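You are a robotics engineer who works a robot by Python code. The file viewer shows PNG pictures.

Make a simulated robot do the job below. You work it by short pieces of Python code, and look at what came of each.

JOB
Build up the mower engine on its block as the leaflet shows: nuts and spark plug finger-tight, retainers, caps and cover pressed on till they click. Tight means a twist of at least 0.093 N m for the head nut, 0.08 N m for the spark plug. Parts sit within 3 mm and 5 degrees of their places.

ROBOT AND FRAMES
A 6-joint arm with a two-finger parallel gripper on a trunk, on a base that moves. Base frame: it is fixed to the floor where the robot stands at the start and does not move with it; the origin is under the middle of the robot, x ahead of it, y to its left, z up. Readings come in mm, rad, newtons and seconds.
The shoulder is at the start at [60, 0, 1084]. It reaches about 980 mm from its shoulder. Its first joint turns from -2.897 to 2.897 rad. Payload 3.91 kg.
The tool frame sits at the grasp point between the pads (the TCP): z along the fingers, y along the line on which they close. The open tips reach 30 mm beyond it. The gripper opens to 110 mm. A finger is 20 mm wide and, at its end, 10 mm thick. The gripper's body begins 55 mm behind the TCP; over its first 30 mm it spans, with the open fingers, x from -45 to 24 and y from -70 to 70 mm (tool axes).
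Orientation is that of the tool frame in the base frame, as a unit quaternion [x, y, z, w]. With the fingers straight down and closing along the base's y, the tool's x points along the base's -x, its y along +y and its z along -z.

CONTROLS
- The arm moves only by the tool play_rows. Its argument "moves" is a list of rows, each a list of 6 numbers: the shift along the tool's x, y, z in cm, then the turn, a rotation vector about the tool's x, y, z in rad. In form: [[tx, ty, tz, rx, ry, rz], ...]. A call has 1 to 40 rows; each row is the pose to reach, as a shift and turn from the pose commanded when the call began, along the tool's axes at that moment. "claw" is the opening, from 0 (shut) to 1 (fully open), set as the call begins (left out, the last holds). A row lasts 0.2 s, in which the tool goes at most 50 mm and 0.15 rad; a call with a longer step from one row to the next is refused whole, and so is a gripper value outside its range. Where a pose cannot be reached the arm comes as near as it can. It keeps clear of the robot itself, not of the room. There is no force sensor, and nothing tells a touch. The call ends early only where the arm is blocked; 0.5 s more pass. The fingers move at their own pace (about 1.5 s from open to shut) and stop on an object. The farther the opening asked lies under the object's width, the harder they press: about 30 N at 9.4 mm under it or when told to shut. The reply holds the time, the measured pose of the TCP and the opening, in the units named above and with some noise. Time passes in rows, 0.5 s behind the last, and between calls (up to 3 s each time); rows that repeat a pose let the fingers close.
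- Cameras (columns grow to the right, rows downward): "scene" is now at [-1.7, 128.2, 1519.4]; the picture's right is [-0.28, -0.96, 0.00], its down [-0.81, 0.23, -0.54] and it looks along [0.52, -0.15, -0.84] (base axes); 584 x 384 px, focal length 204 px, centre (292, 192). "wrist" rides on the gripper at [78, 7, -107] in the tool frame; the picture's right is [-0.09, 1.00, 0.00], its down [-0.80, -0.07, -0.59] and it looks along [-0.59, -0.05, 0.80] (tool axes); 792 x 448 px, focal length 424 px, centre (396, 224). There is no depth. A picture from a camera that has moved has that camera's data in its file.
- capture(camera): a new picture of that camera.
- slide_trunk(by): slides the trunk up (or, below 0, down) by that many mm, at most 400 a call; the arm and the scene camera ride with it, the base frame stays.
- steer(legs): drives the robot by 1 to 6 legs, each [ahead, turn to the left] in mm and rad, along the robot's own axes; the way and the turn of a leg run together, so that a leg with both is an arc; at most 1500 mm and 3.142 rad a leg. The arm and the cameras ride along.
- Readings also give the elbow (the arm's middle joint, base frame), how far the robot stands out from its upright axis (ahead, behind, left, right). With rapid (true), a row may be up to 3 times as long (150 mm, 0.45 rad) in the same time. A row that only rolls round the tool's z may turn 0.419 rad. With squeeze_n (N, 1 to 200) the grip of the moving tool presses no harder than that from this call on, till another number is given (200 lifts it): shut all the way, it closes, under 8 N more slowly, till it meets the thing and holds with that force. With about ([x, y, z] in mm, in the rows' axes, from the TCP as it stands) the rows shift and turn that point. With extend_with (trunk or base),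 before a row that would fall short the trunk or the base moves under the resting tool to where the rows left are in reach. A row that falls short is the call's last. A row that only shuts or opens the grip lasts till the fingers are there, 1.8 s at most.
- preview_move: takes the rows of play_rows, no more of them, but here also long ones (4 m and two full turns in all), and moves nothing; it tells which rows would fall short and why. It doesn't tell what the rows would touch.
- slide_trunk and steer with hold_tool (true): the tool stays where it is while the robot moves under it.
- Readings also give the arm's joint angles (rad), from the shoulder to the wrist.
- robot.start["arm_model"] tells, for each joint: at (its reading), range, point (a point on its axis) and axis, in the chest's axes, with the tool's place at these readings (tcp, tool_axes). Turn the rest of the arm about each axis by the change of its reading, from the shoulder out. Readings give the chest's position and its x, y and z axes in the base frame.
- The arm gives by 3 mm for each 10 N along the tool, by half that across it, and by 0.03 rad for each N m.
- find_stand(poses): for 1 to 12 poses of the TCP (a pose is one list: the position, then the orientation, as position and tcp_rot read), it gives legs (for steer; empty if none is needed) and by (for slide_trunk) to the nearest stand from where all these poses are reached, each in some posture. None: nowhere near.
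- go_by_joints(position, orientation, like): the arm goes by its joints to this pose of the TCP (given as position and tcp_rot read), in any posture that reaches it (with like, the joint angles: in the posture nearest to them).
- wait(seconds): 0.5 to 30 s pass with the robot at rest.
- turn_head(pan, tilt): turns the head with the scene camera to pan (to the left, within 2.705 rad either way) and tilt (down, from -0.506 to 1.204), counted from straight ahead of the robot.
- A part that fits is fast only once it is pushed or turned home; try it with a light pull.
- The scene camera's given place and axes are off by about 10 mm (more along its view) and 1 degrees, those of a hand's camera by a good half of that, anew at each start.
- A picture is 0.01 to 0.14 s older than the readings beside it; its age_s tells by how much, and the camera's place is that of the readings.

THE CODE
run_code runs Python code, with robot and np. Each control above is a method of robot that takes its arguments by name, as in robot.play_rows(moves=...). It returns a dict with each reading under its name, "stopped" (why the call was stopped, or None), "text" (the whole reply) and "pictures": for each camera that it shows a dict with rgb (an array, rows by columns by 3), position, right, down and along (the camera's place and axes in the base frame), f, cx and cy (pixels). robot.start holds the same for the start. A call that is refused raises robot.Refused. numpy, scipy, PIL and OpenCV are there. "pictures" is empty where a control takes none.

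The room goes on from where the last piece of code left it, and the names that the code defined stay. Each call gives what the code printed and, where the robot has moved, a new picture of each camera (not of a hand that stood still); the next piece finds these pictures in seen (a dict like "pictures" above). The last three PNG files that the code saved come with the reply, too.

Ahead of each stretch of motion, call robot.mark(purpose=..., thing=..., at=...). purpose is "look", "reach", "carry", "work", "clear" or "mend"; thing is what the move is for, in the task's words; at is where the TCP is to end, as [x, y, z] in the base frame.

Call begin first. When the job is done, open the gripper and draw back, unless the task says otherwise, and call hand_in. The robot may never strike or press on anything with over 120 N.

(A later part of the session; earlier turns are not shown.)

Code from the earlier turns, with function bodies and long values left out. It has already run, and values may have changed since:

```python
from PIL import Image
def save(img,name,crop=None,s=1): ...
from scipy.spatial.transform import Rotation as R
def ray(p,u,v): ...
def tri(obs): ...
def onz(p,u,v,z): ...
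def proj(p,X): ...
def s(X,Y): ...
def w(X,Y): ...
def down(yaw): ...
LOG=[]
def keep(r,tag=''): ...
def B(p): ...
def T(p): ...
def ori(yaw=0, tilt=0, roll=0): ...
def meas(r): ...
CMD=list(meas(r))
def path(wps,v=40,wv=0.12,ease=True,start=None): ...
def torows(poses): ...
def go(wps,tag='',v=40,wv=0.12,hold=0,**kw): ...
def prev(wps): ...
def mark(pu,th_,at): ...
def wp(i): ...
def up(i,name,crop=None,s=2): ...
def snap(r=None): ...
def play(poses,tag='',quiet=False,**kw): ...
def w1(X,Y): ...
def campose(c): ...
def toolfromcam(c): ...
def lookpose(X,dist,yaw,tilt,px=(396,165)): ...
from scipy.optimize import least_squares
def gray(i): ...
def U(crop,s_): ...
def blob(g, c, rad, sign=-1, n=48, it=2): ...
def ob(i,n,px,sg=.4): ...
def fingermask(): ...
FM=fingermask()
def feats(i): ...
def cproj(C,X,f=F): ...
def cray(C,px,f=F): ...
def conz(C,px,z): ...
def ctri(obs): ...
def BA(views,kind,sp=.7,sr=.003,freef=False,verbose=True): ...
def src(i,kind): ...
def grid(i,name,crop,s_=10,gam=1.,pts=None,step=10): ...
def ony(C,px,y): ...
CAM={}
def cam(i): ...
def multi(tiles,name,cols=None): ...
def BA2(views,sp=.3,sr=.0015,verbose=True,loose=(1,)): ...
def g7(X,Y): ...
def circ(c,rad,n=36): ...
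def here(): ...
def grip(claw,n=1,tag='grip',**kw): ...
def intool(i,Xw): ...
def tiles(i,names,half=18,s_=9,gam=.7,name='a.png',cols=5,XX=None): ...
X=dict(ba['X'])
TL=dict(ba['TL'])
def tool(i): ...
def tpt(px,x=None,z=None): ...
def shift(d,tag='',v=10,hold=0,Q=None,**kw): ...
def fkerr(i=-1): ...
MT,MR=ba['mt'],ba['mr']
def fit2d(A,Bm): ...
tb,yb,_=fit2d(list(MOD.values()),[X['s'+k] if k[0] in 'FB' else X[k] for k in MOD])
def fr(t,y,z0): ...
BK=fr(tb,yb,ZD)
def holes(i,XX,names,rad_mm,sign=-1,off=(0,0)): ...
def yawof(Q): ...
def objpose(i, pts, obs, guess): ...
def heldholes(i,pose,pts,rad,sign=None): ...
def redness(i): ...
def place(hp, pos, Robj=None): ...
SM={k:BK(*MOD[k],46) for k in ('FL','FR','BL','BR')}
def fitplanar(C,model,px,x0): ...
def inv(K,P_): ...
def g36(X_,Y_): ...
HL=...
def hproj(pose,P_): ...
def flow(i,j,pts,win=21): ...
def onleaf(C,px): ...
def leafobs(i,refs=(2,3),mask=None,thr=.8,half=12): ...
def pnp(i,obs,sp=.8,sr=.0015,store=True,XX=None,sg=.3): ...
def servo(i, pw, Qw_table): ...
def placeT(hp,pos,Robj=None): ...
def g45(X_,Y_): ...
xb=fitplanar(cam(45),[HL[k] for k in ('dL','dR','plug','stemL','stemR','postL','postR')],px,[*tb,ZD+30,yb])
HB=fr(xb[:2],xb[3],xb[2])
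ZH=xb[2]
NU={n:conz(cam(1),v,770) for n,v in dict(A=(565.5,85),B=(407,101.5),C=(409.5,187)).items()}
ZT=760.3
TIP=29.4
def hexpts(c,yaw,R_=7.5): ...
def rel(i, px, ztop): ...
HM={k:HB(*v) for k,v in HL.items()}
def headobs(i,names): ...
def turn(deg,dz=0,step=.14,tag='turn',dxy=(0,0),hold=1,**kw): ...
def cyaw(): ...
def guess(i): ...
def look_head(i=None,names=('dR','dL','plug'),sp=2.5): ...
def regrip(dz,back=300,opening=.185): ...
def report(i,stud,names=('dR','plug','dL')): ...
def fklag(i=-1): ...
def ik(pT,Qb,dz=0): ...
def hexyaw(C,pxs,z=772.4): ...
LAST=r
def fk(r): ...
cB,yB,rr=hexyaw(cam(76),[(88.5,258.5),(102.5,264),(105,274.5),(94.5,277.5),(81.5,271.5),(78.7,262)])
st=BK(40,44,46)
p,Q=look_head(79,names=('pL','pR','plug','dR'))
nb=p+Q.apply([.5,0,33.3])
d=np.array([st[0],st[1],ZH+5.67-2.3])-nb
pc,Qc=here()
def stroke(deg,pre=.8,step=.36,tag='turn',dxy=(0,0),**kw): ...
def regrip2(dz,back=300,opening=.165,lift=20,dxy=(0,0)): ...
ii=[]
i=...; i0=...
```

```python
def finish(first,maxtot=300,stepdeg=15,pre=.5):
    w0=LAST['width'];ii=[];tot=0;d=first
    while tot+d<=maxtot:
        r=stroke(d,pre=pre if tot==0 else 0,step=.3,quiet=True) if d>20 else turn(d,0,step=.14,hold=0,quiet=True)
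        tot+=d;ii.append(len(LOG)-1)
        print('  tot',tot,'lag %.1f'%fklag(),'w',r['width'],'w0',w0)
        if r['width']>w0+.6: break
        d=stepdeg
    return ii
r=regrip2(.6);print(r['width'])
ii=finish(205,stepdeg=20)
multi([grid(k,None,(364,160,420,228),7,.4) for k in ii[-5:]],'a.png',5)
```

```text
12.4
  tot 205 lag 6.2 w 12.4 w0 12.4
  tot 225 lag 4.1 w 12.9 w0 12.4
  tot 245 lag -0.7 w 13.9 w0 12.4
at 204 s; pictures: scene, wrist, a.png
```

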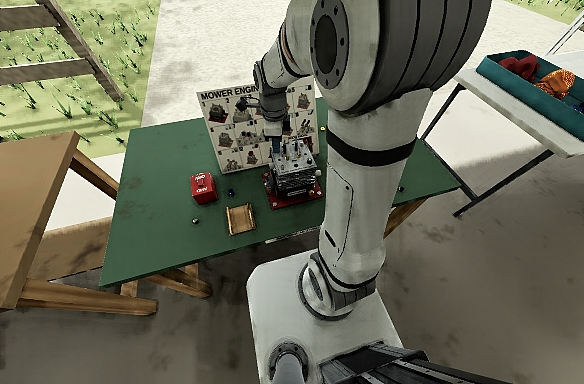

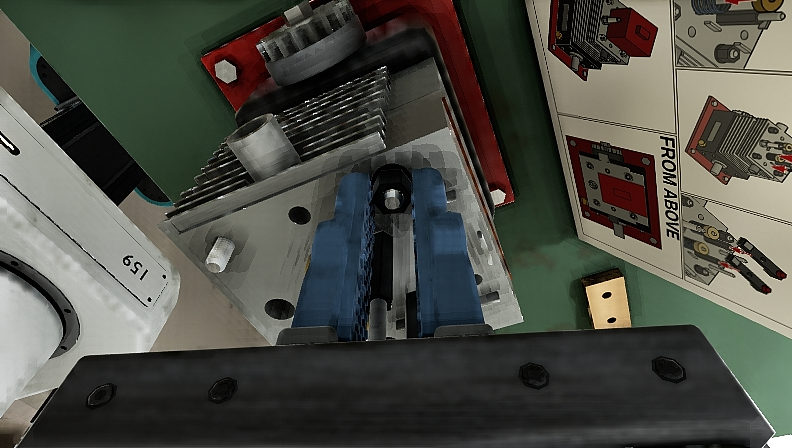

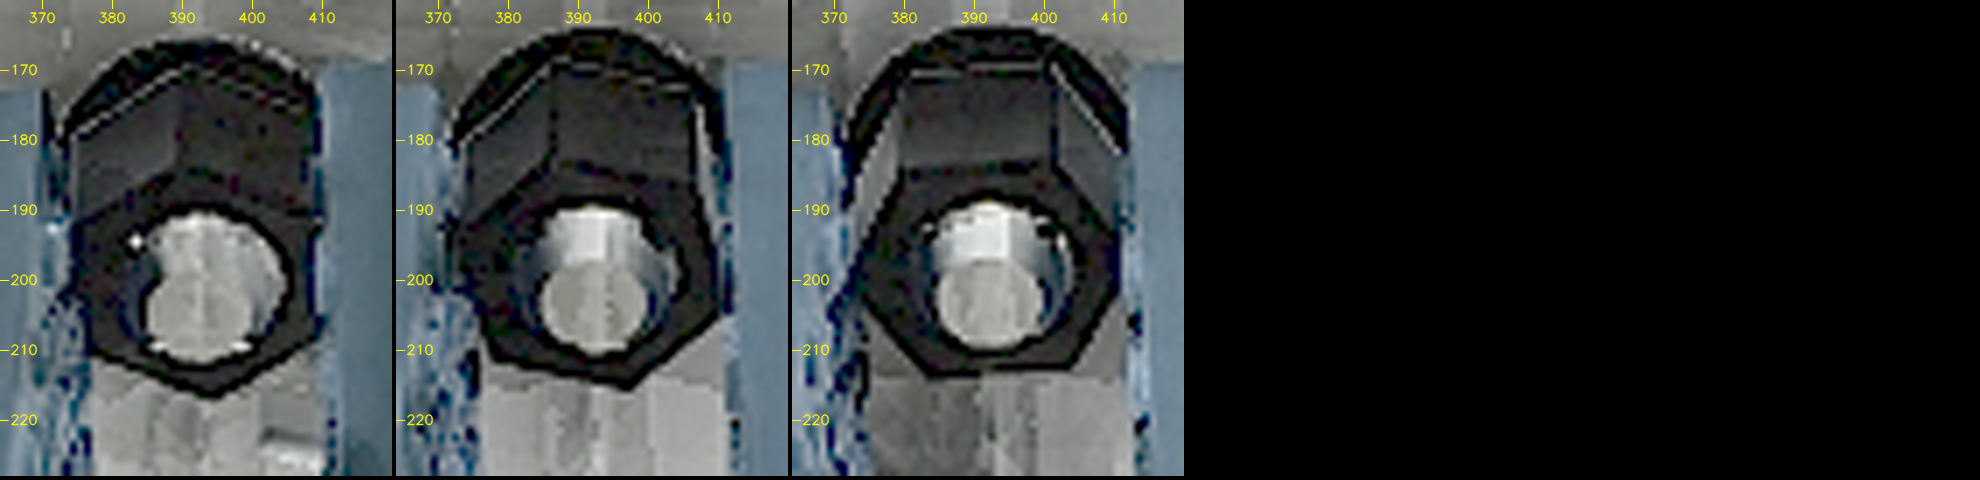

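```python
pc,Qc=here()
mark('clear','head nut',pc+[0,0,70])
r=grip(.165,quiet=True);io=len(LOG)-1
mark('reach','head nut',(cB[0],cB[1],ZT+4+TIP))
r=go([(pc+[0,0,45],Qc)],'up',v=25,quiet=True)
r=go([(pc+[-10,-25,75],ori(cyaw()+12)),((370,-520,1010),ori(-30)),((cB[0]+5,cB[1]+12,890),ori(20)),((cB[0],cB[1],820),ori(yB))],'nutB pre',v=45,wv=.145,claw=.25,hold=1,squeeze_n=200);i=len(LOG)-1;print(fkerr())
multi([grid(72,None,(364,160,420,228),7,.4),grid(73,None,(364,160,420,228),7,.4),grid(io,None,(364,160,420,228),7,.4),grid(i,None,(364,130,424,195),10,.45,pts=[cproj(cam(i),hexpts(cB,yB,7.2))])],'a.png')
```

```text
[102] nutB pre t=210.1 T=[ 292.88 -701.15  818.6 ] err=[ 0.39 -0.08 -1.4 ] rerr=[ 3.53  4.43 -3.15] w=26.8 q=[1.019, 0.501, 0.0, 1.998, -0.002, 0.646, -1.491] stop=None
(array([-0.63, -0.2 , -1.73]), array([ 2.16,  2.89, -1.05]))
at 210 s; pictures: scene, wrist
```

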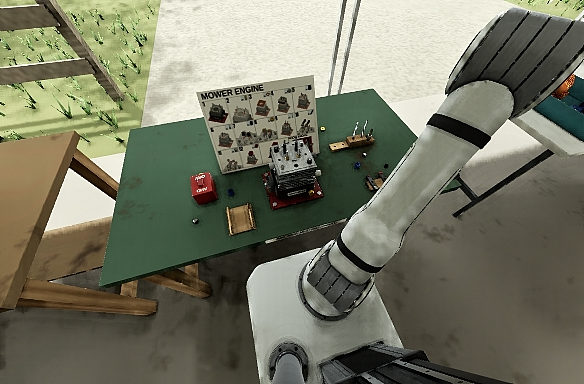

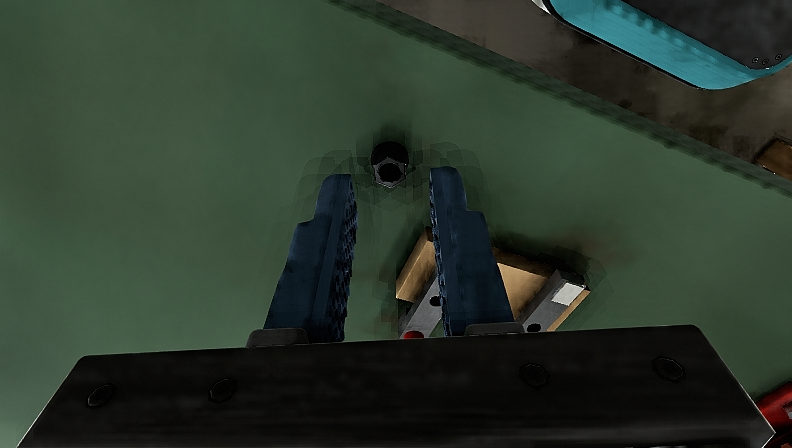

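```python
multi([grid(72,None,(364,160,420,228),7,.4),grid(73,None,(364,160,420,228),7,.4),grid(io,None,(364,160,420,228),7,.4),grid(102,None,(360,130,420,195),10,.45,pts=[cproj(cam(102),hexpts(cB,yB,7.2))])],'b.png')
```

```text
at 210 s; pictures: none, as the robot has not moved
```

View /workdir/runs/start0/b.png

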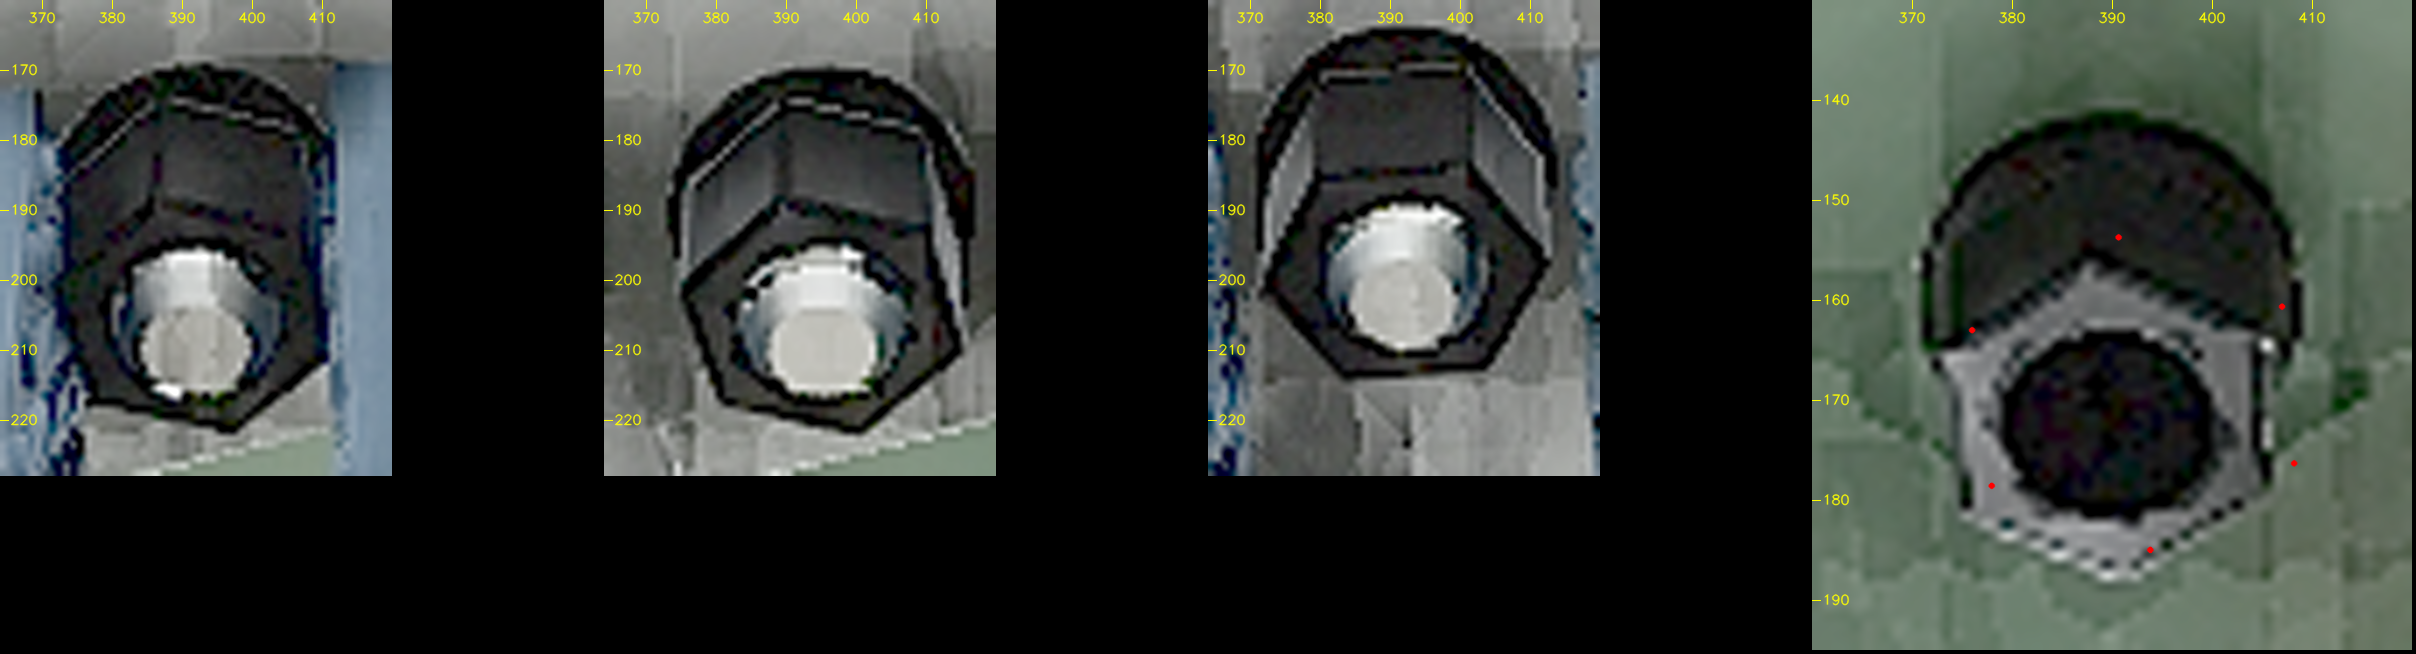

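```python
_multi=multi
def multi(tiles,name,cols=None):
    _multi(tiles,name,cols);im=Image.open(name);f=min(1,1990/max(im.size))
    if f<1: im.resize((int(im.width*f),int(im.height*f)),Image.LANCZOS).save(name)
n=rel(102,(389.6,172.4),772.4);print(n)
Qc=CMD[1]
r=go([((n[0],n[1],806),Qc),((n[0],n[1],ZT+4+TIP),Qc)],'nutB down',v=14)
r=grip(0);ig=len(LOG)-1
st=BK(-38,44,46);print(st)
mark('carry','head nut',(st[0],st[1],ZH+38))
pre=np.array([st[0],st[1],st[2]+5+4+TIP])
wps=[((n[0],n[1],840),ori(28)),((n[0]+15,n[1]+60,950),ori(60)),((360,-420,1035),ori(115)),(pre+[-8,-15,52],ori(168)),(pre+[0,0,28],ori(176)),(pre,ori(176))]
r=go(wps,'nutB over',v=45,wv=.145,hold=1);i=len(LOG)-1;print(fkerr())
p,Q=look_head(i,names=('dL','plug','dR'))
multi([grid(ig,None,(340,140,450,250),7,.45),grid(i,None,(340,140,450,250),7,.45,pts=[cproj(cam(i),circ(st,2.8))])],'a.png')
```

```text
[ 294.02 -701.66  772.4 ]
[103] nutB down t=210.9 T=[ 293.89 -702.11  793.2 ] err=[-0.13 -0.44 -0.5 ] rerr=[ 1.76  2.21 -5.7 ] w=26.8 q=[1.018, 0.553, 0.0, 2.004, -0.003, 0.586, -1.485] stop=None
[104] grip t=211.6 T=[ 293.8  -702.08  793.2 ] err=[-0.23 -0.42 -0.5 ] rerr=[1.76 2.21 5.07] w=12.7 q=[1.018, 0.553, 0.0, 2.004, -0.003, 0.586, -1.492] stop=None
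[ 393.85 -257.9   941.35]
[105] nutB over t=216.2 T=[ 394.9  -259.28  979.2 ] err=[ 1.05 -1.37 -0.55] rerr=[ 1.98 -0.3  -0.93] w=12.7 q=[-0.115, -0.047, 0.0, 2.231, 0.002, 0.956, -2.983] stop=None
(array([ 0.23,  0.17, -1.38]), array([ 1.67, -1.32,  1.81]))
pnp[105] p=[ 395.37 -257.24  980.48] d=[ 1.52  0.66  0.73 -0.77  0.14 -7.07] n=3 med=0.13 res=[ 0.  -0.5 -0.1  0.2  0.   0.2]
pnp[105] p=[ 395.37 -257.24  980.48] d=[ 1.53  0.66  0.73 -0.77  0.13 -7.12] n=3 med=0.14 res=[ 0.1 -0.5 -0.1  0.2  0.   0.2]
at 216 s; pictures: scene, wrist, a.png
```

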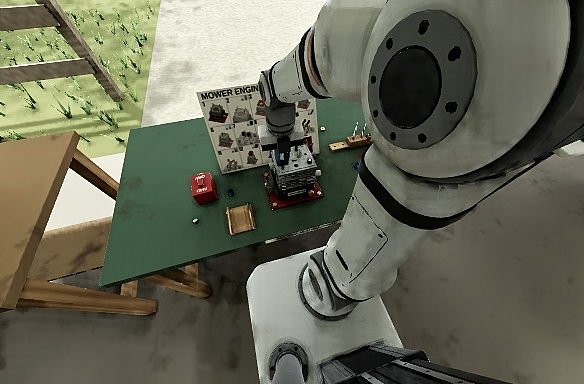

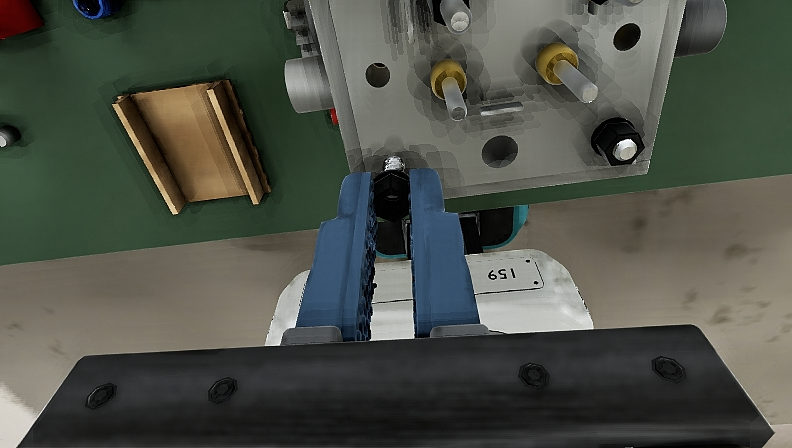

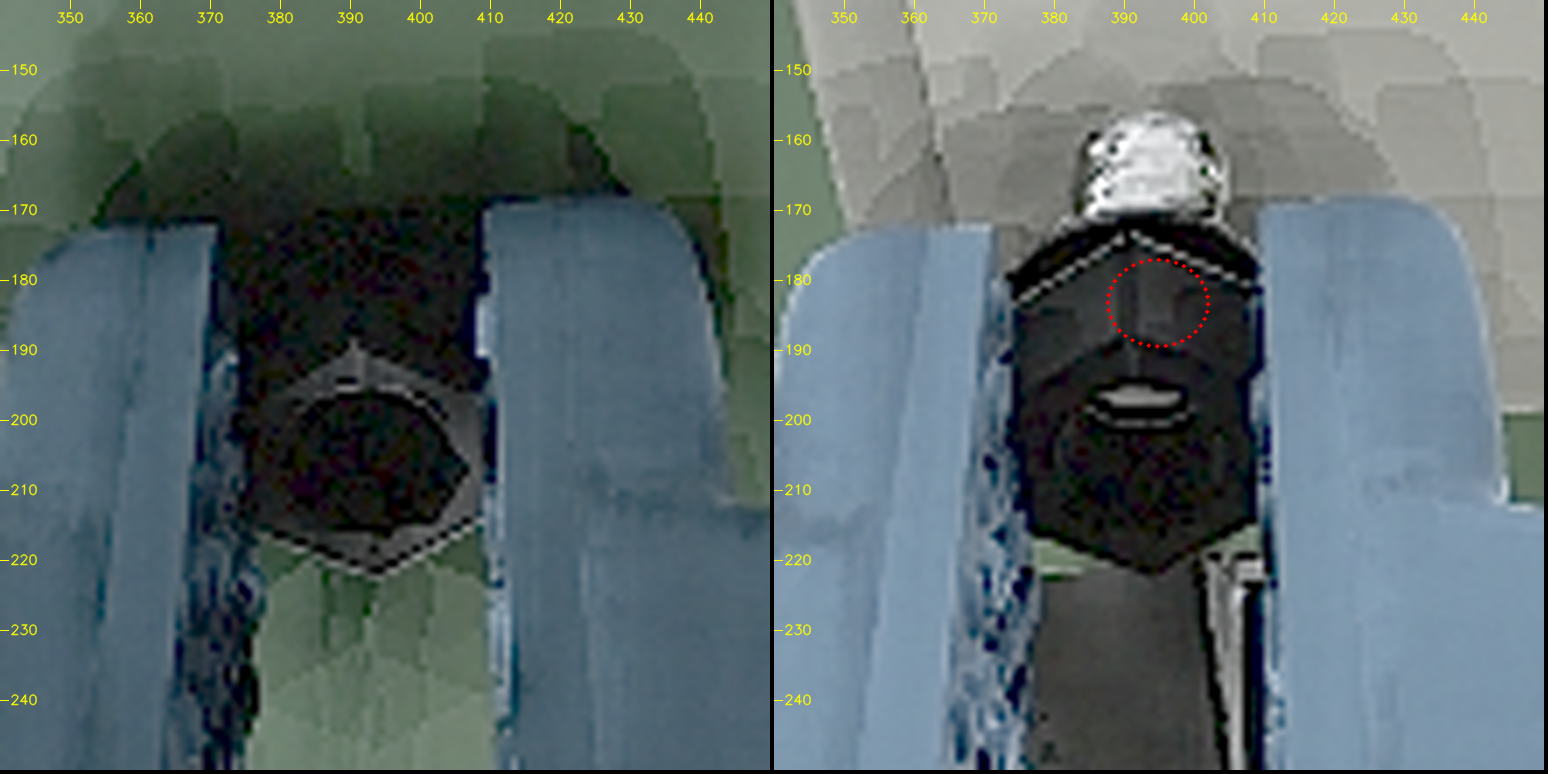

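```python
guess(100);pnp(100,[(a,b,.8) for a,b in leafobs(100)],sp=1.)
XX=dict(HM);XX.update({'s'+k:v for k,v in SM.items()});XX.update({k:X[k] for k in ('bFL','bFR','bBR')})
tiles(100,['dL','plug','sFL','sBL','bFL','stemL','postL'],XX=XX,cols=4,name='a.png',s_=10)
TL.pop(105);CAM.pop(105)
tiles(105,['dL','dR','plug','sFR','stemL','stemR','postL'],XX=XX,cols=4,name='b.png',s_=10,half=22)
```

```text
pnp[100] p=[ 471.34 -259.55  963.19] d=[ 0.4  -0.81  0.03  0.23 -1.61 -2.31] n=76 med=0.11 res=[ 0.3  0.   0.2  0.2  0.3  0.1 -0.6  0.   0.1 -0.   0.2 -0.1 -0.3 -0.3 -0.2  0. ]
at 216 s; pictures: a.png, b.png
```

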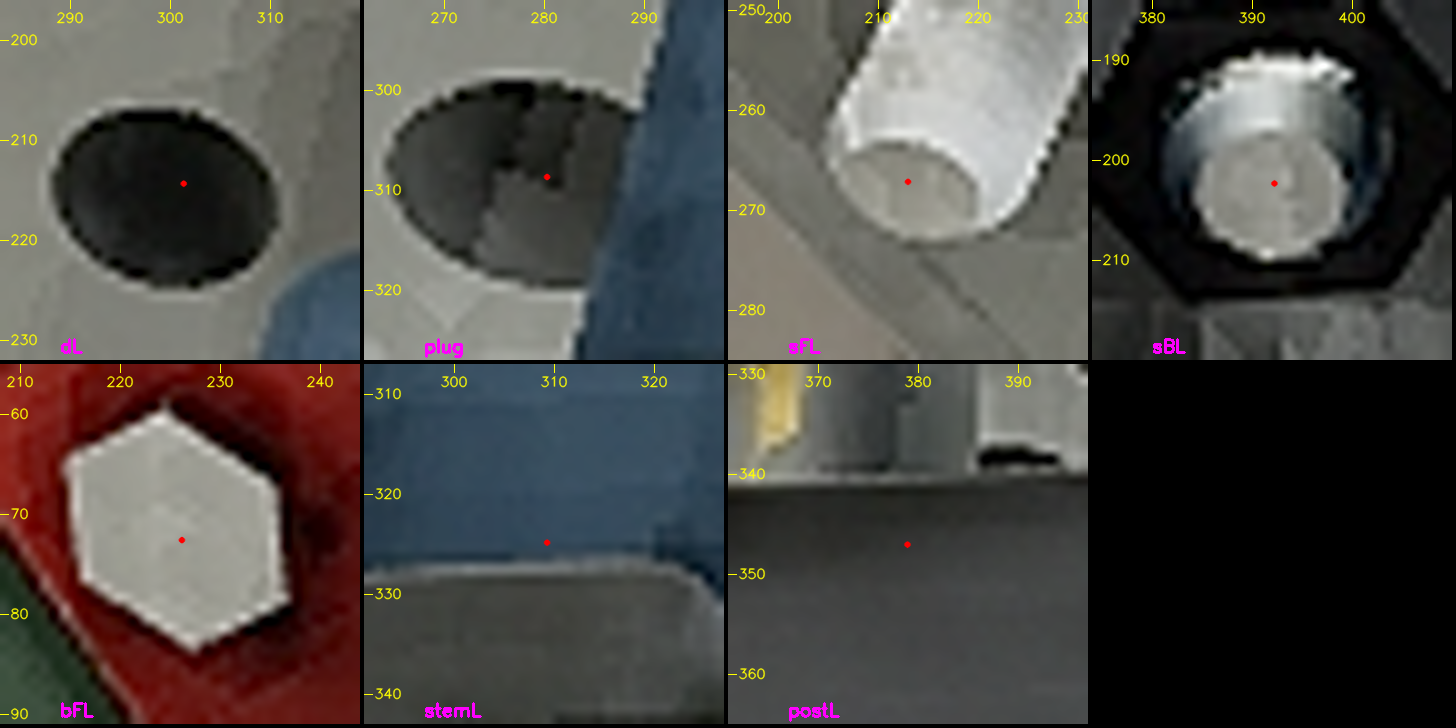

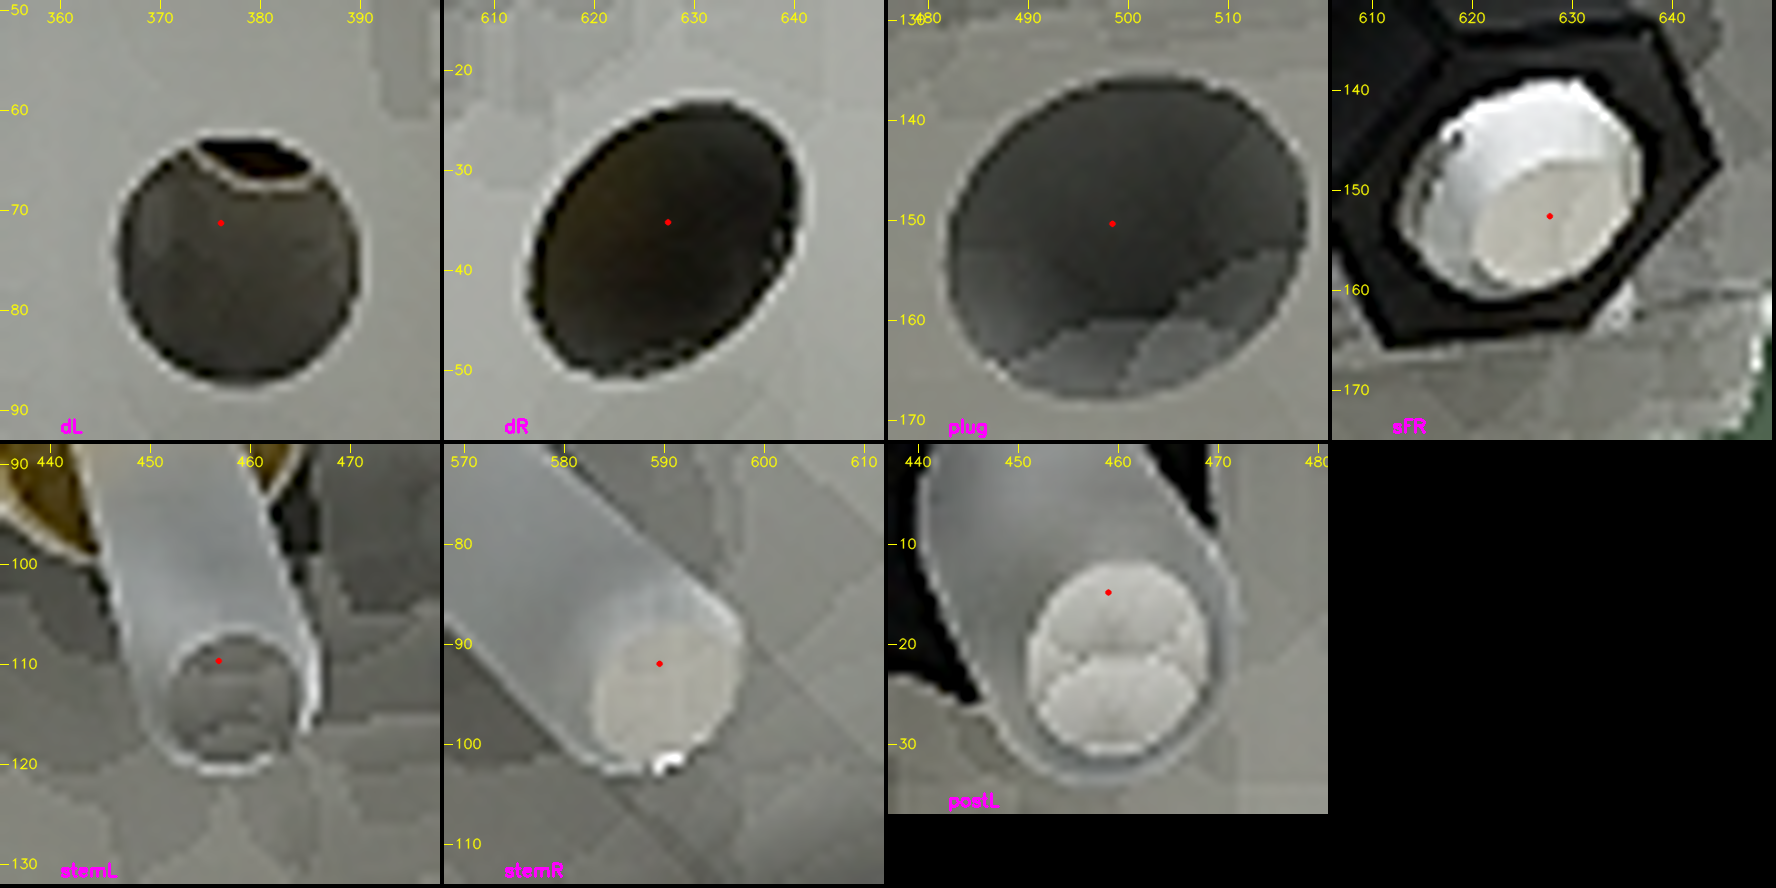

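```python
def headfit(data):
    # data: {view:(fixed obs list, head obs list)}
    global HB,HM,xb
    vs=list(data);base={i:src(i,'mix') for i in vs}
    def un(x):
        out={}
        for k,i in enumerate(vs):
            d=x[3+6*k:9+6*k];p=base[i][0]+d[:3];Q=R.from_rotvec(d[3:]/1000)*base[i][1];out[i]=(p,Q)
        return fr(x[:2],x[2],ZH),out
    def f(x):
        K,tl=un(x);rs=[]
        for k,i in enumerate(vs):
            p,Q=tl[i];C=(p+Q.apply(MT),Q*MR);fx,ho=data[i]
            if fx: rs.append(((cproj(C,[o[0] for o in fx])-[o[1] for o in fx])/np.array([o[2] for o in fx])[:,None]).ravel())
            rs.append(((cproj(C,[K(*HL[o[0]]) for o in ho])-[o[1] for o in ho])/np.array([o[2] for o in ho])[:,None]).ravel())
            rs.append(x[3+6*k:9+6*k]/np.array([.8,.8,1.5,1.5,1.5,2]))
        return np.concatenate(rs)
    o=least_squares(f,np.r_[xb[:2],xb[3],np.zeros(6*len(vs))],loss='soft_l1',f_scale=2);K,tl=un(o.x)
    xb=np.array([o.x[0],o.x[1],ZH,o.x[2]]);HB=K;HM={k:HB(*v) for k,v in HL.items()}
    for i in vs: p,Q=TL[i]=tl[i];CAM[i]=(p+Q.apply(MT),Q*MR)
    print('head',inv(BK,HB(0,0)),o.x[2]-yb,'d',o.x[3:].reshape(-1,6),'cost',o.cost)
g_=gray(105)
headfit({100:([(a,b,.8) for a,b in leafobs(100)]+[(SM['FL'],(213.1,267.9),.4),(SM['BL'],(392.2,203.4),.4)],[('dL',blob(gray(100),(299.5,215.8),10)[0],.25)]),
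 105:([(SM['FR'],(627.6,153.2),.4)],[('dL',blob(g_,(377.8,75),12.4)[0],.25),('dR',blob(g_,(627,37),13.7)[0],.25),('plug',blob(g_,(499.7,151.7),17)[0],.25),('stemL',(458.3,113.2),.4),('stemR',(590.3,95),.4),('postL',(460,21.3),.4)])})
p,Q=TL[105]
nb=p+Q.apply([0.1,0,33.1]);d=np.array([st[0],st[1],ZH+5.67-2.3])-nb;print(d)
pc,Qc=here()
r=go([(pc+[d[0],d[1],-3],Qc),(pc+d,Qc)],'nut on',v=5);i0=len(LOG)-1;print(fkerr())
report(i0,st,names=('dL','plug','dR'))
grid(i0,'a.png',(340,140,450,250),7,.45);
```

```text
head [-0.51  0.58 31.65] 0.4379229627215087 d [[ 0.49 -0.6  -0.09 -0.56 -1.68 -3.28]
 [ 0.75  0.38  0.63 -1.05  0.93 -0.36]] cost 6.512650408686105
[ -0.86  -0.39 -16.91]
[106] nut on t=217.3 T=[ 394.16 -258.9   964.3 ] err=[ 1.18 -0.6   1.46] rerr=[ 5.64 -2.86  1.07] w=12.7 q=[-0.112, -0.028, 0.0, 2.258, 0.005, 0.909, -2.986] stop=None
(array([ 0.26, -0.07,  0.64]), array([ 3.8 , -2.54, -0.1 ]))
  [106] h=38.28 off=[-0.06 -0.02] dz=2.45 lag=-0.1 mrad w=12.7
at 217 s; pictures: scene, wrist, a.png
```

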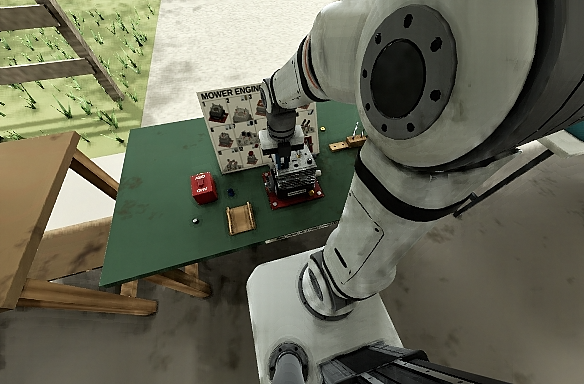

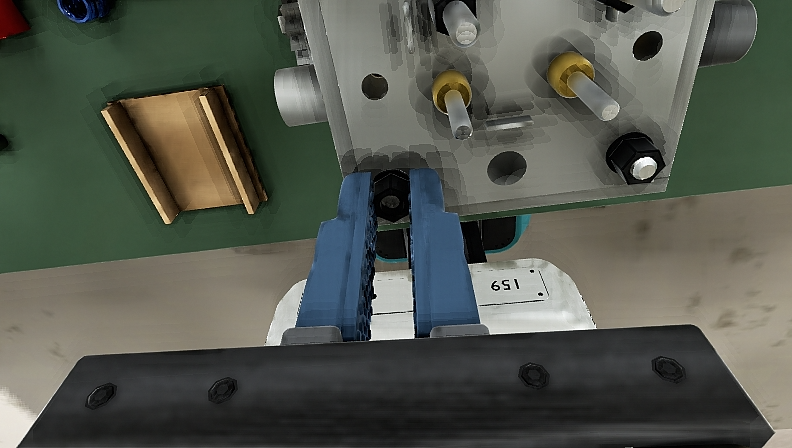

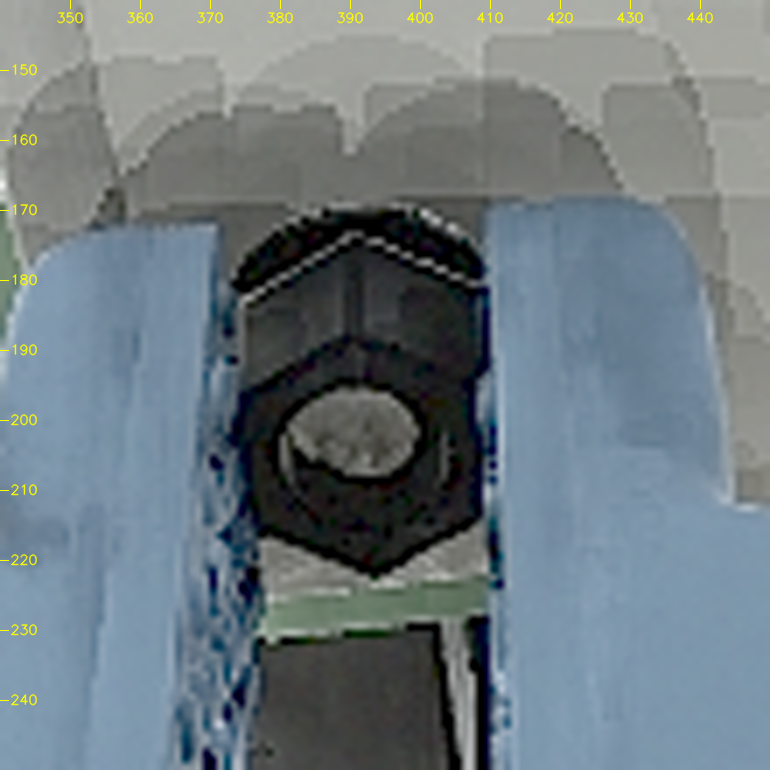

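```python
mark('work','head nut',(st[0],st[1],ZH+33))
r=stroke(340,pre=.8,step=.33,squeeze_n=20,quiet=True);i=len(LOG)-1;ii=[i]
h,lag,w_=report(i,st,names=('dL','plug'));dz0=TL[i][0][2]-here()[0][2]
def regrip(dz,back=300,opening=.185):
    pc,Qc=here()
    r=play([(B(pc+[0,0,dz]),Qc)],'open',claw=opening,quiet=True)
    if r['width']<17.5: r=grip(opening,quiet=True)
    turn(-back,0,step=.4,tag='back',hold=0,quiet=True)
    return grip(0,quiet=True)
if h<37.6:
  for k in range(3):
    r=regrip(dz0-.5 if k==0 else -.2);w0=r['width']
    if w0>12.9: print('bad grip',w0);ii.append(len(LOG)-1);break
    r=stroke(300,step=.36,quiet=True);i=len(LOG)-1;ii.append(i)
    h,lag,w_=report(i,st,names=('dL','plug'))
    if w_>w0+.4: break
multi([grid(k,None,(364,160,420,228),8,.4) for k in ii],'a.png',4)
```

```text
[107] h=36.93 off=[-0.02  0.01] dz=1.89 lag=6.3 mrad w=12.3
  [111] h=35.63 off=[0.47 0.26] dz=0.00 lag=6.6 mrad w=12.6
  [115] h=34.86 off=[0.62 0.29] dz=0.23 lag=3.1 mrad w=12.6
  [119] h=33.47 off=[0.38 0.16] dz=-0.15 lag=-0.7 mrad w=12.5
at 248 s; pictures: scene, wrist, a.png
```

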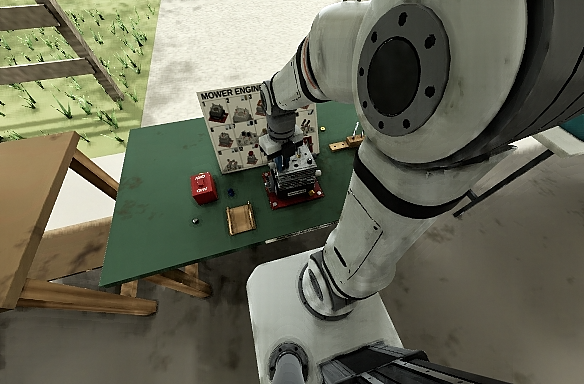

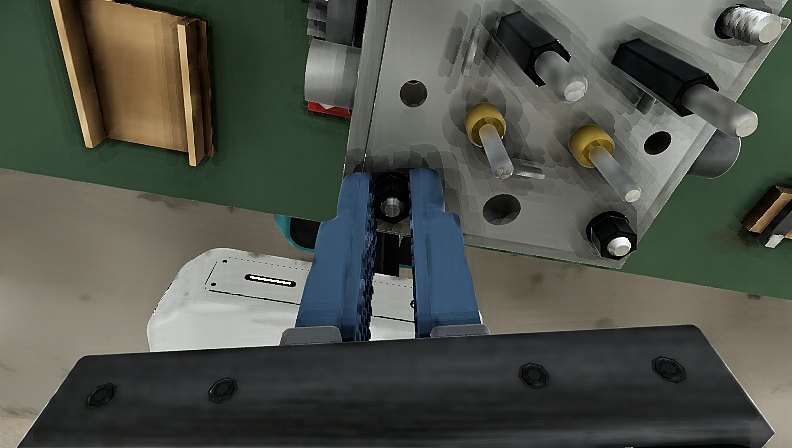

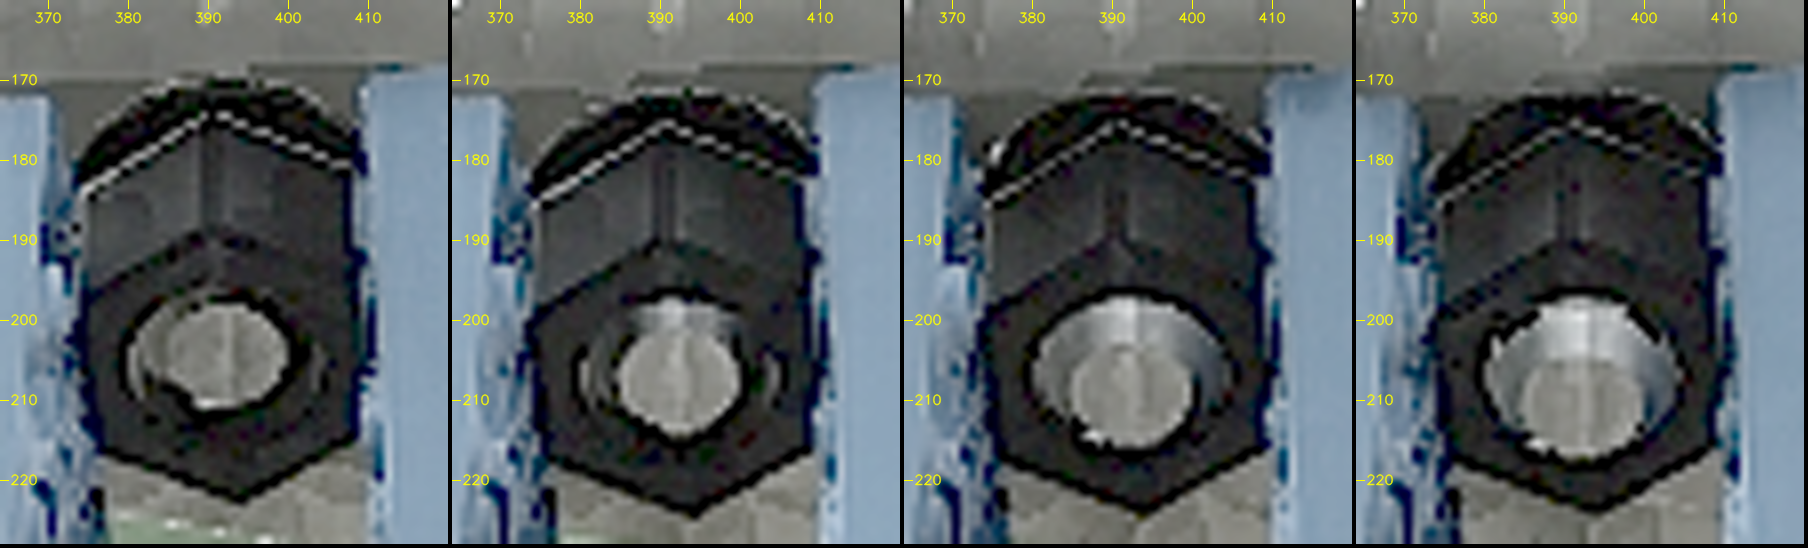

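```python
r=regrip(-.1);print(r['width'])
ii=finish(230,stepdeg=20)
ts=[grid(k,None,(364,160,420,228),7,.4) for k in ii[-3:]]
NU['C']=conz(cam(1),(409.8,189.3),772.4);print(NU['C'])
for k in range(len(LOG)):
    if 'wrist' in LOG[k][1]['pictures']:
        C=cam(k);Y=C[1].inv().apply(NU['C']-C[0]);c=cproj(C,NU['C'])
        if Y[2]>0 and 15<c[0]<777 and 15<c[1]<430 and FM[int(c[1]),int(c[0])]>0 or (Y[2]>0 and 15<c[0]<777 and 15<c[1]<320): print(k,c,Y[2].round())
multi(ts,'a.png')
```

```text
12.4
  tot 230 lag 4.5 w 13.2 w0 12.4
[ 412.66 -707.74  772.4 ]
0 [295.97 267.81] 661.0
1 [409.8 189.3] 575.0
4 [129.51 318.81] 492.0
75 [260.25 270.33] 402.0
at 256 s; pictures: scene, wrist, a.png
```

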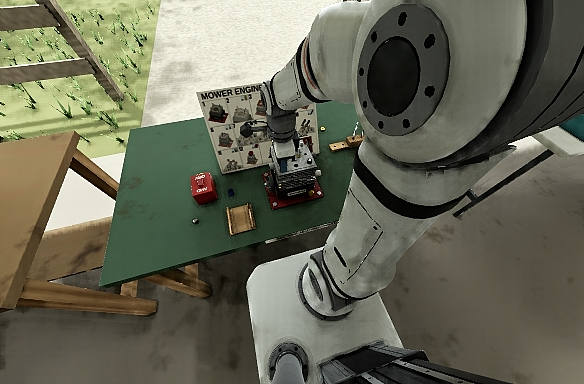

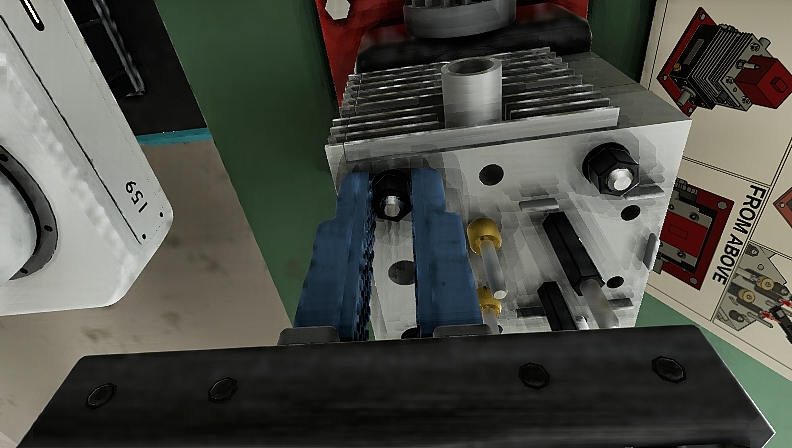

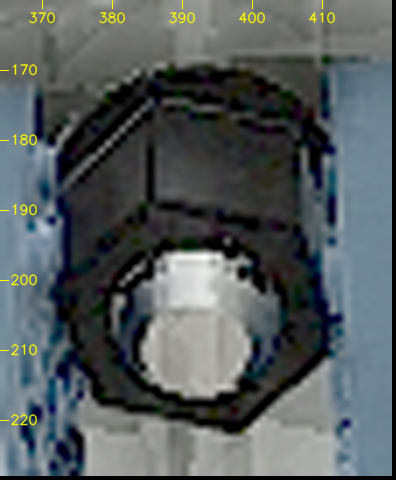

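```python
pc,Qc=here();cC=NU['C']
mark('clear','head nut',pc+[0,0,70])
r=grip(.2,quiet=True)
mark('reach','head nut',(cC[0],cC[1],ZT+4+TIP))
r=go([(pc+[0,0,45],Qc)],'up',v=25,quiet=True)
r=go([(pc+[-5,-25,72],ori(cyaw()+12)),((390,-540,1000),ori(-25)),((cC[0]-3,cC[1]+12,890),ori(20)),((cC[0],cC[1],830),ori(25))],'nutC pre',v=45,wv=.145,claw=.25,hold=1,squeeze_n=200);i=len(LOG)-1;print(fkerr())
grid(i,'a.png',(360,115,425,185),12,.45,pts=[cproj(cam(i),cC)]);
```

```text
[126] nutC pre t=261.4 T=[ 414.1 -708.2  829.6] err=[ 1.45 -0.47 -0.4 ] rerr=[-0.21  1.99 -1.39] w=27.3 q=[0.836, 0.621, 0.0, 1.731, -0.002, 0.789, -1.293] stop=None
(array([-0.03, -0.8 , -1.38]), array([-1.35,  0.68, -1.17]))
at 261 s; pictures: scene, wrist, a.png
```

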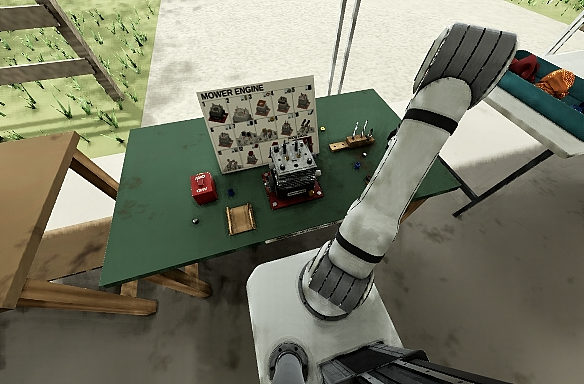

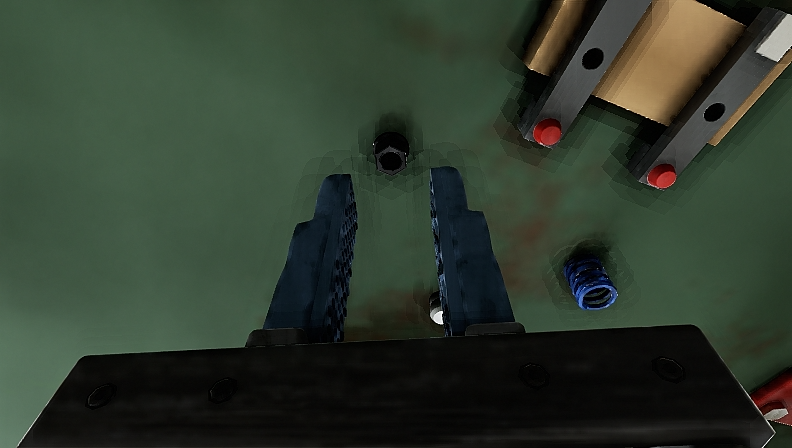

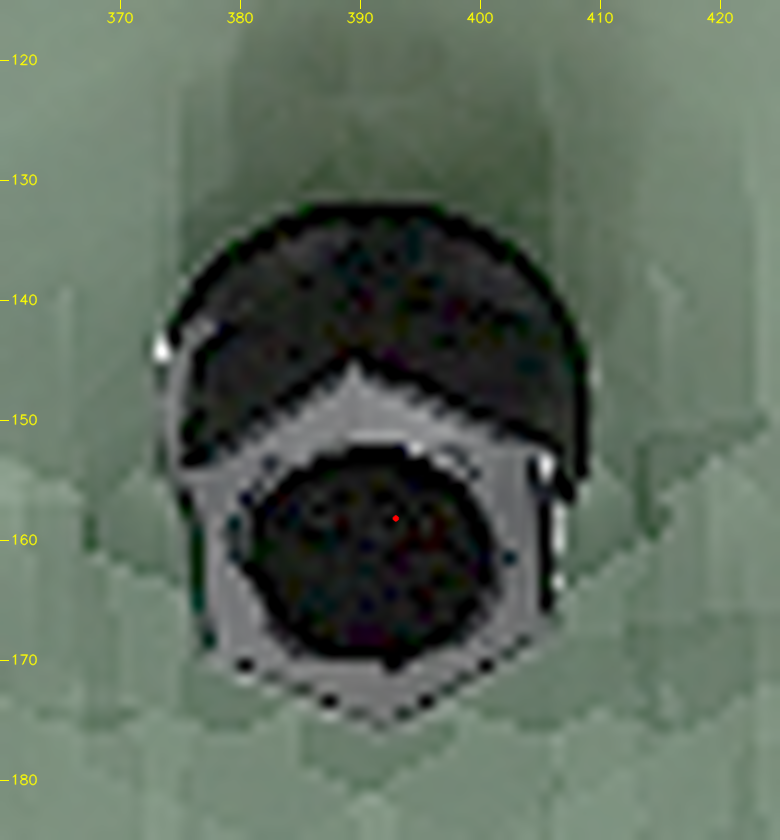

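```python
n=rel(126,(391,161),772.4);print(n,hexyaw(cam(126),[(389.5,145),(405,152.5),(406,167.3),(392,176),(377.5,169),(375.5,154.3)]))
Qc=CMD[1]
r=go([((n[0],n[1],808),Qc),((n[0],n[1],ZT+4+TIP),Qc)],'nutC down',v=16)
r=grip(0);ig=len(LOG)-1
st=BK(40,-44,46);print(st)
mark('carry','head nut',(st[0],st[1],ZH+38))
pre=np.array([st[0],st[1],st[2]+5+4+TIP])
wps=[((n[0],n[1],845),ori(28)),((n[0]+10,n[1]+70,960),ori(65)),((455,-460,1035),ori(120)),(pre+[-2,-15,55],ori(158)),(pre+[0,0,35],ori(163)),(pre,ori(163))]
r=go(wps,'nutC over',v=45,wv=.145,hold=1);i=len(LOG)-1;print(fkerr())
p,Q=look_head(i,names=('pL','pR','plug','dL'))
multi([grid(ig,None,(340,140,450,250),7,.45),grid(i,None,(340,140,450,250),7,.45,pts=[cproj(cam(i),circ(st,2.8)),cproj(cam(i),circ(st-[0,0,14.35],4))])],'a.png')
```

```text
[ 414.2  -708.08  772.4 ] (array([ 414.15, -708.13,  772.4 ]), np.float64(24.176865495824398), array([7.4 , 7.14, 7.17, 7.4 , 7.03, 7.19]))
[127] nutC down t=262.6 T=[ 413.95 -709.3   791.9 ] err=[-0.25 -1.22 -1.8 ] rerr=[-0.21  1.99 -1.39] w=27.3 q=[0.834, 0.682, 0.0, 1.74, -0.002, 0.721, -1.292] stop=None
[128] grip t=263.3 T=[ 414.05 -709.32  791.7 ] err=[-0.15 -1.24 -2.  ] rerr=[-0.21  1.99 -1.39] w=12.2 q=[0.834, 0.684, 0.0, 1.74, -0.002, 0.721, -1.292] stop=None
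[ 470.98 -346.66  941.35]
[129] nutC over t=268.0 T=[ 471.74 -348.76  979.2 ] err=[ 0.75 -2.09 -0.55] rerr=[4.38 0.9  1.77] w=12.2 q=[0.117, 0.14, 0.0, 2.014, 0.005, 0.988, -2.99] stop=None
(array([-0.28, -1.17, -2.1 ]), array([ 4.14, -0.28,  2.1 ]))
pnp[129] p=[ 470.64 -347.43  978.92] d=[-0.35 -0.76 -0.83 -1.01  0.75 -1.87] n=4 med=0.29 res=[-0.2  0.2  0.2 -0.1 -0.4  1.6  0.4 -4. ]
pnp[129] p=[ 471.37 -348.31  981.13] d=[ 0.38 -1.65  1.38 -0.47  1.57 -7.8 ] n=4 med=0.43 res=[ 0.9  0.2 -0.  -0.2 -0.   0.9 -3.4 -0.7]
at 268 s; pictures: scene, wrist, a.png
```

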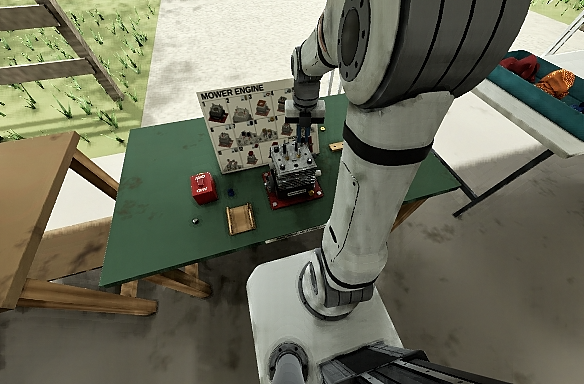

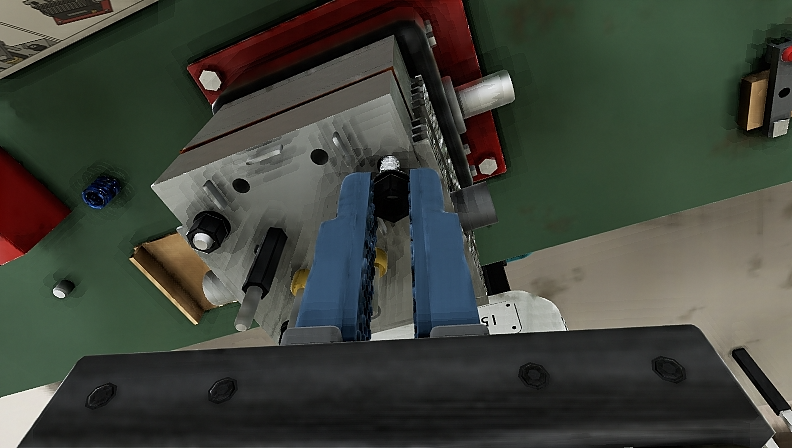

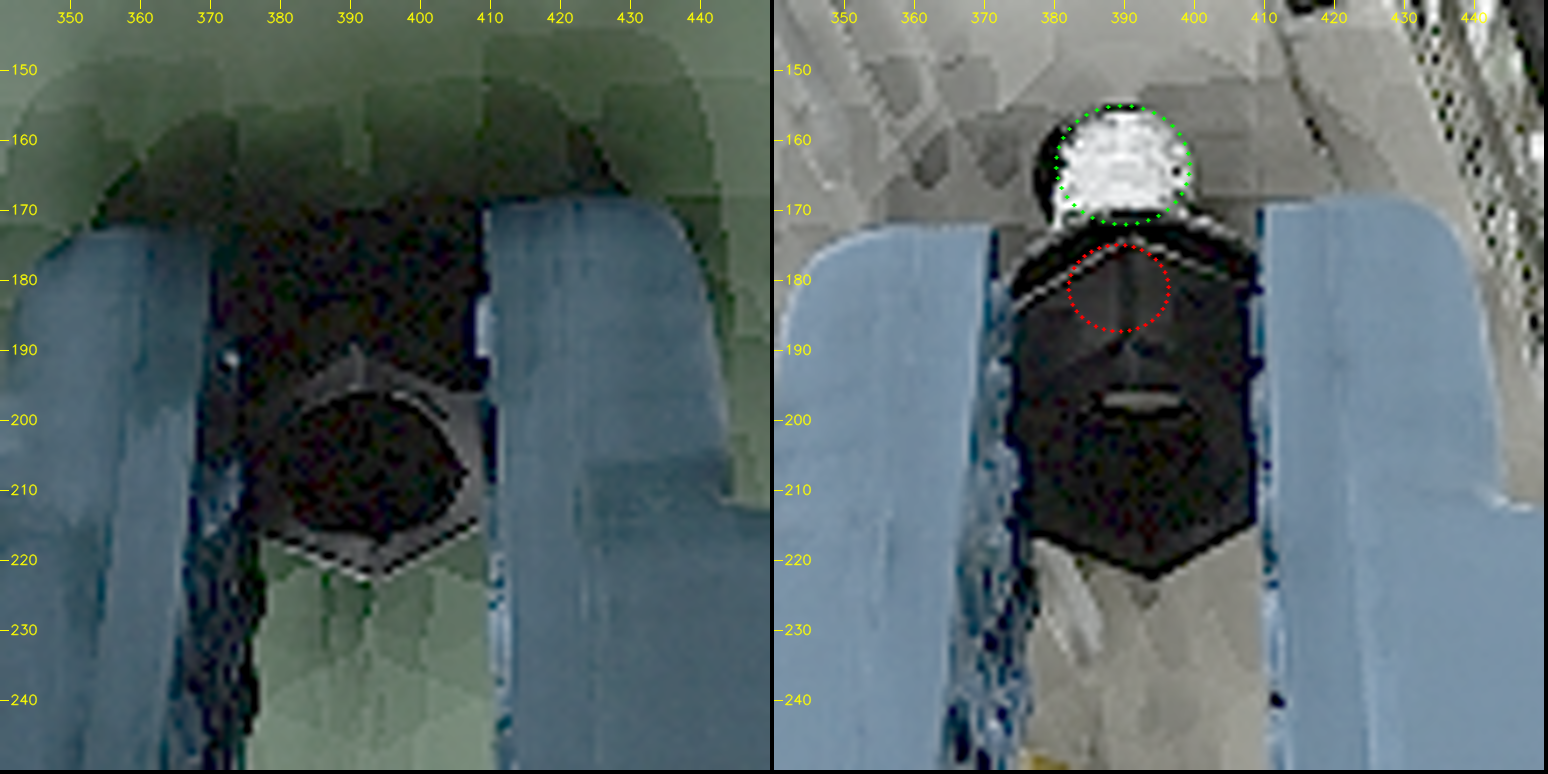

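```python
guess(129)
o=headobs(129,['pL','pR'])+[(st-[0,0,14.35],(389.8,163.8),.4),(SM['BL'],blob(gray(129),(202.5,242),6.5,1)[0],.6),(X['bFR'],(488,166),.7)]
p,Q=pnp(129,o,sp=1.2)
nb=p+Q.apply([0.1,0,33.1]);d=np.array([st[0],st[1],ZH+5.67-2.3])-nb;print(d)
pc,Qc=here()
r=go([(pc+[d[0],d[1],-3],Qc),(pc+d,Qc)],'nut on',v=5);i0=len(LOG)-1;print(fkerr())
report(i0,st,names=('pL','pR'))
grid(i0,'a.png',(340,140,450,250),7,.45);
```

```text
pnp[129] p=[ 471.19 -348.21  980.37] d=[ 0.21 -1.55  0.63 -0.05  0.17 -0.22] n=5 med=0.16 res=[ 0.1 -0.2 -0.1 -0.1  0.2  0.5  0.   3.  -0.1  0.2]
[ -0.31   1.44 -16.9 ]
[130] nut on t=269.1 T=[ 470.51 -347.86  964.1 ] err=[-0.17 -2.64  1.25] rerr=[-1.41  2.45 -0.23] w=12.2 q=[0.112, 0.159, 0.0, 2.035, 0.0, 0.948, -2.979] stop=None
(array([ 0.46, -1.4 ,  0.28]), array([ 0.12, -0.05, -1.15]))
  [130] h=38.03 off=[0.15 0.21] dz=2.19 lag=-0.8 mrad w=12.2
at 269 s; pictures: scene, wrist, a.png
```

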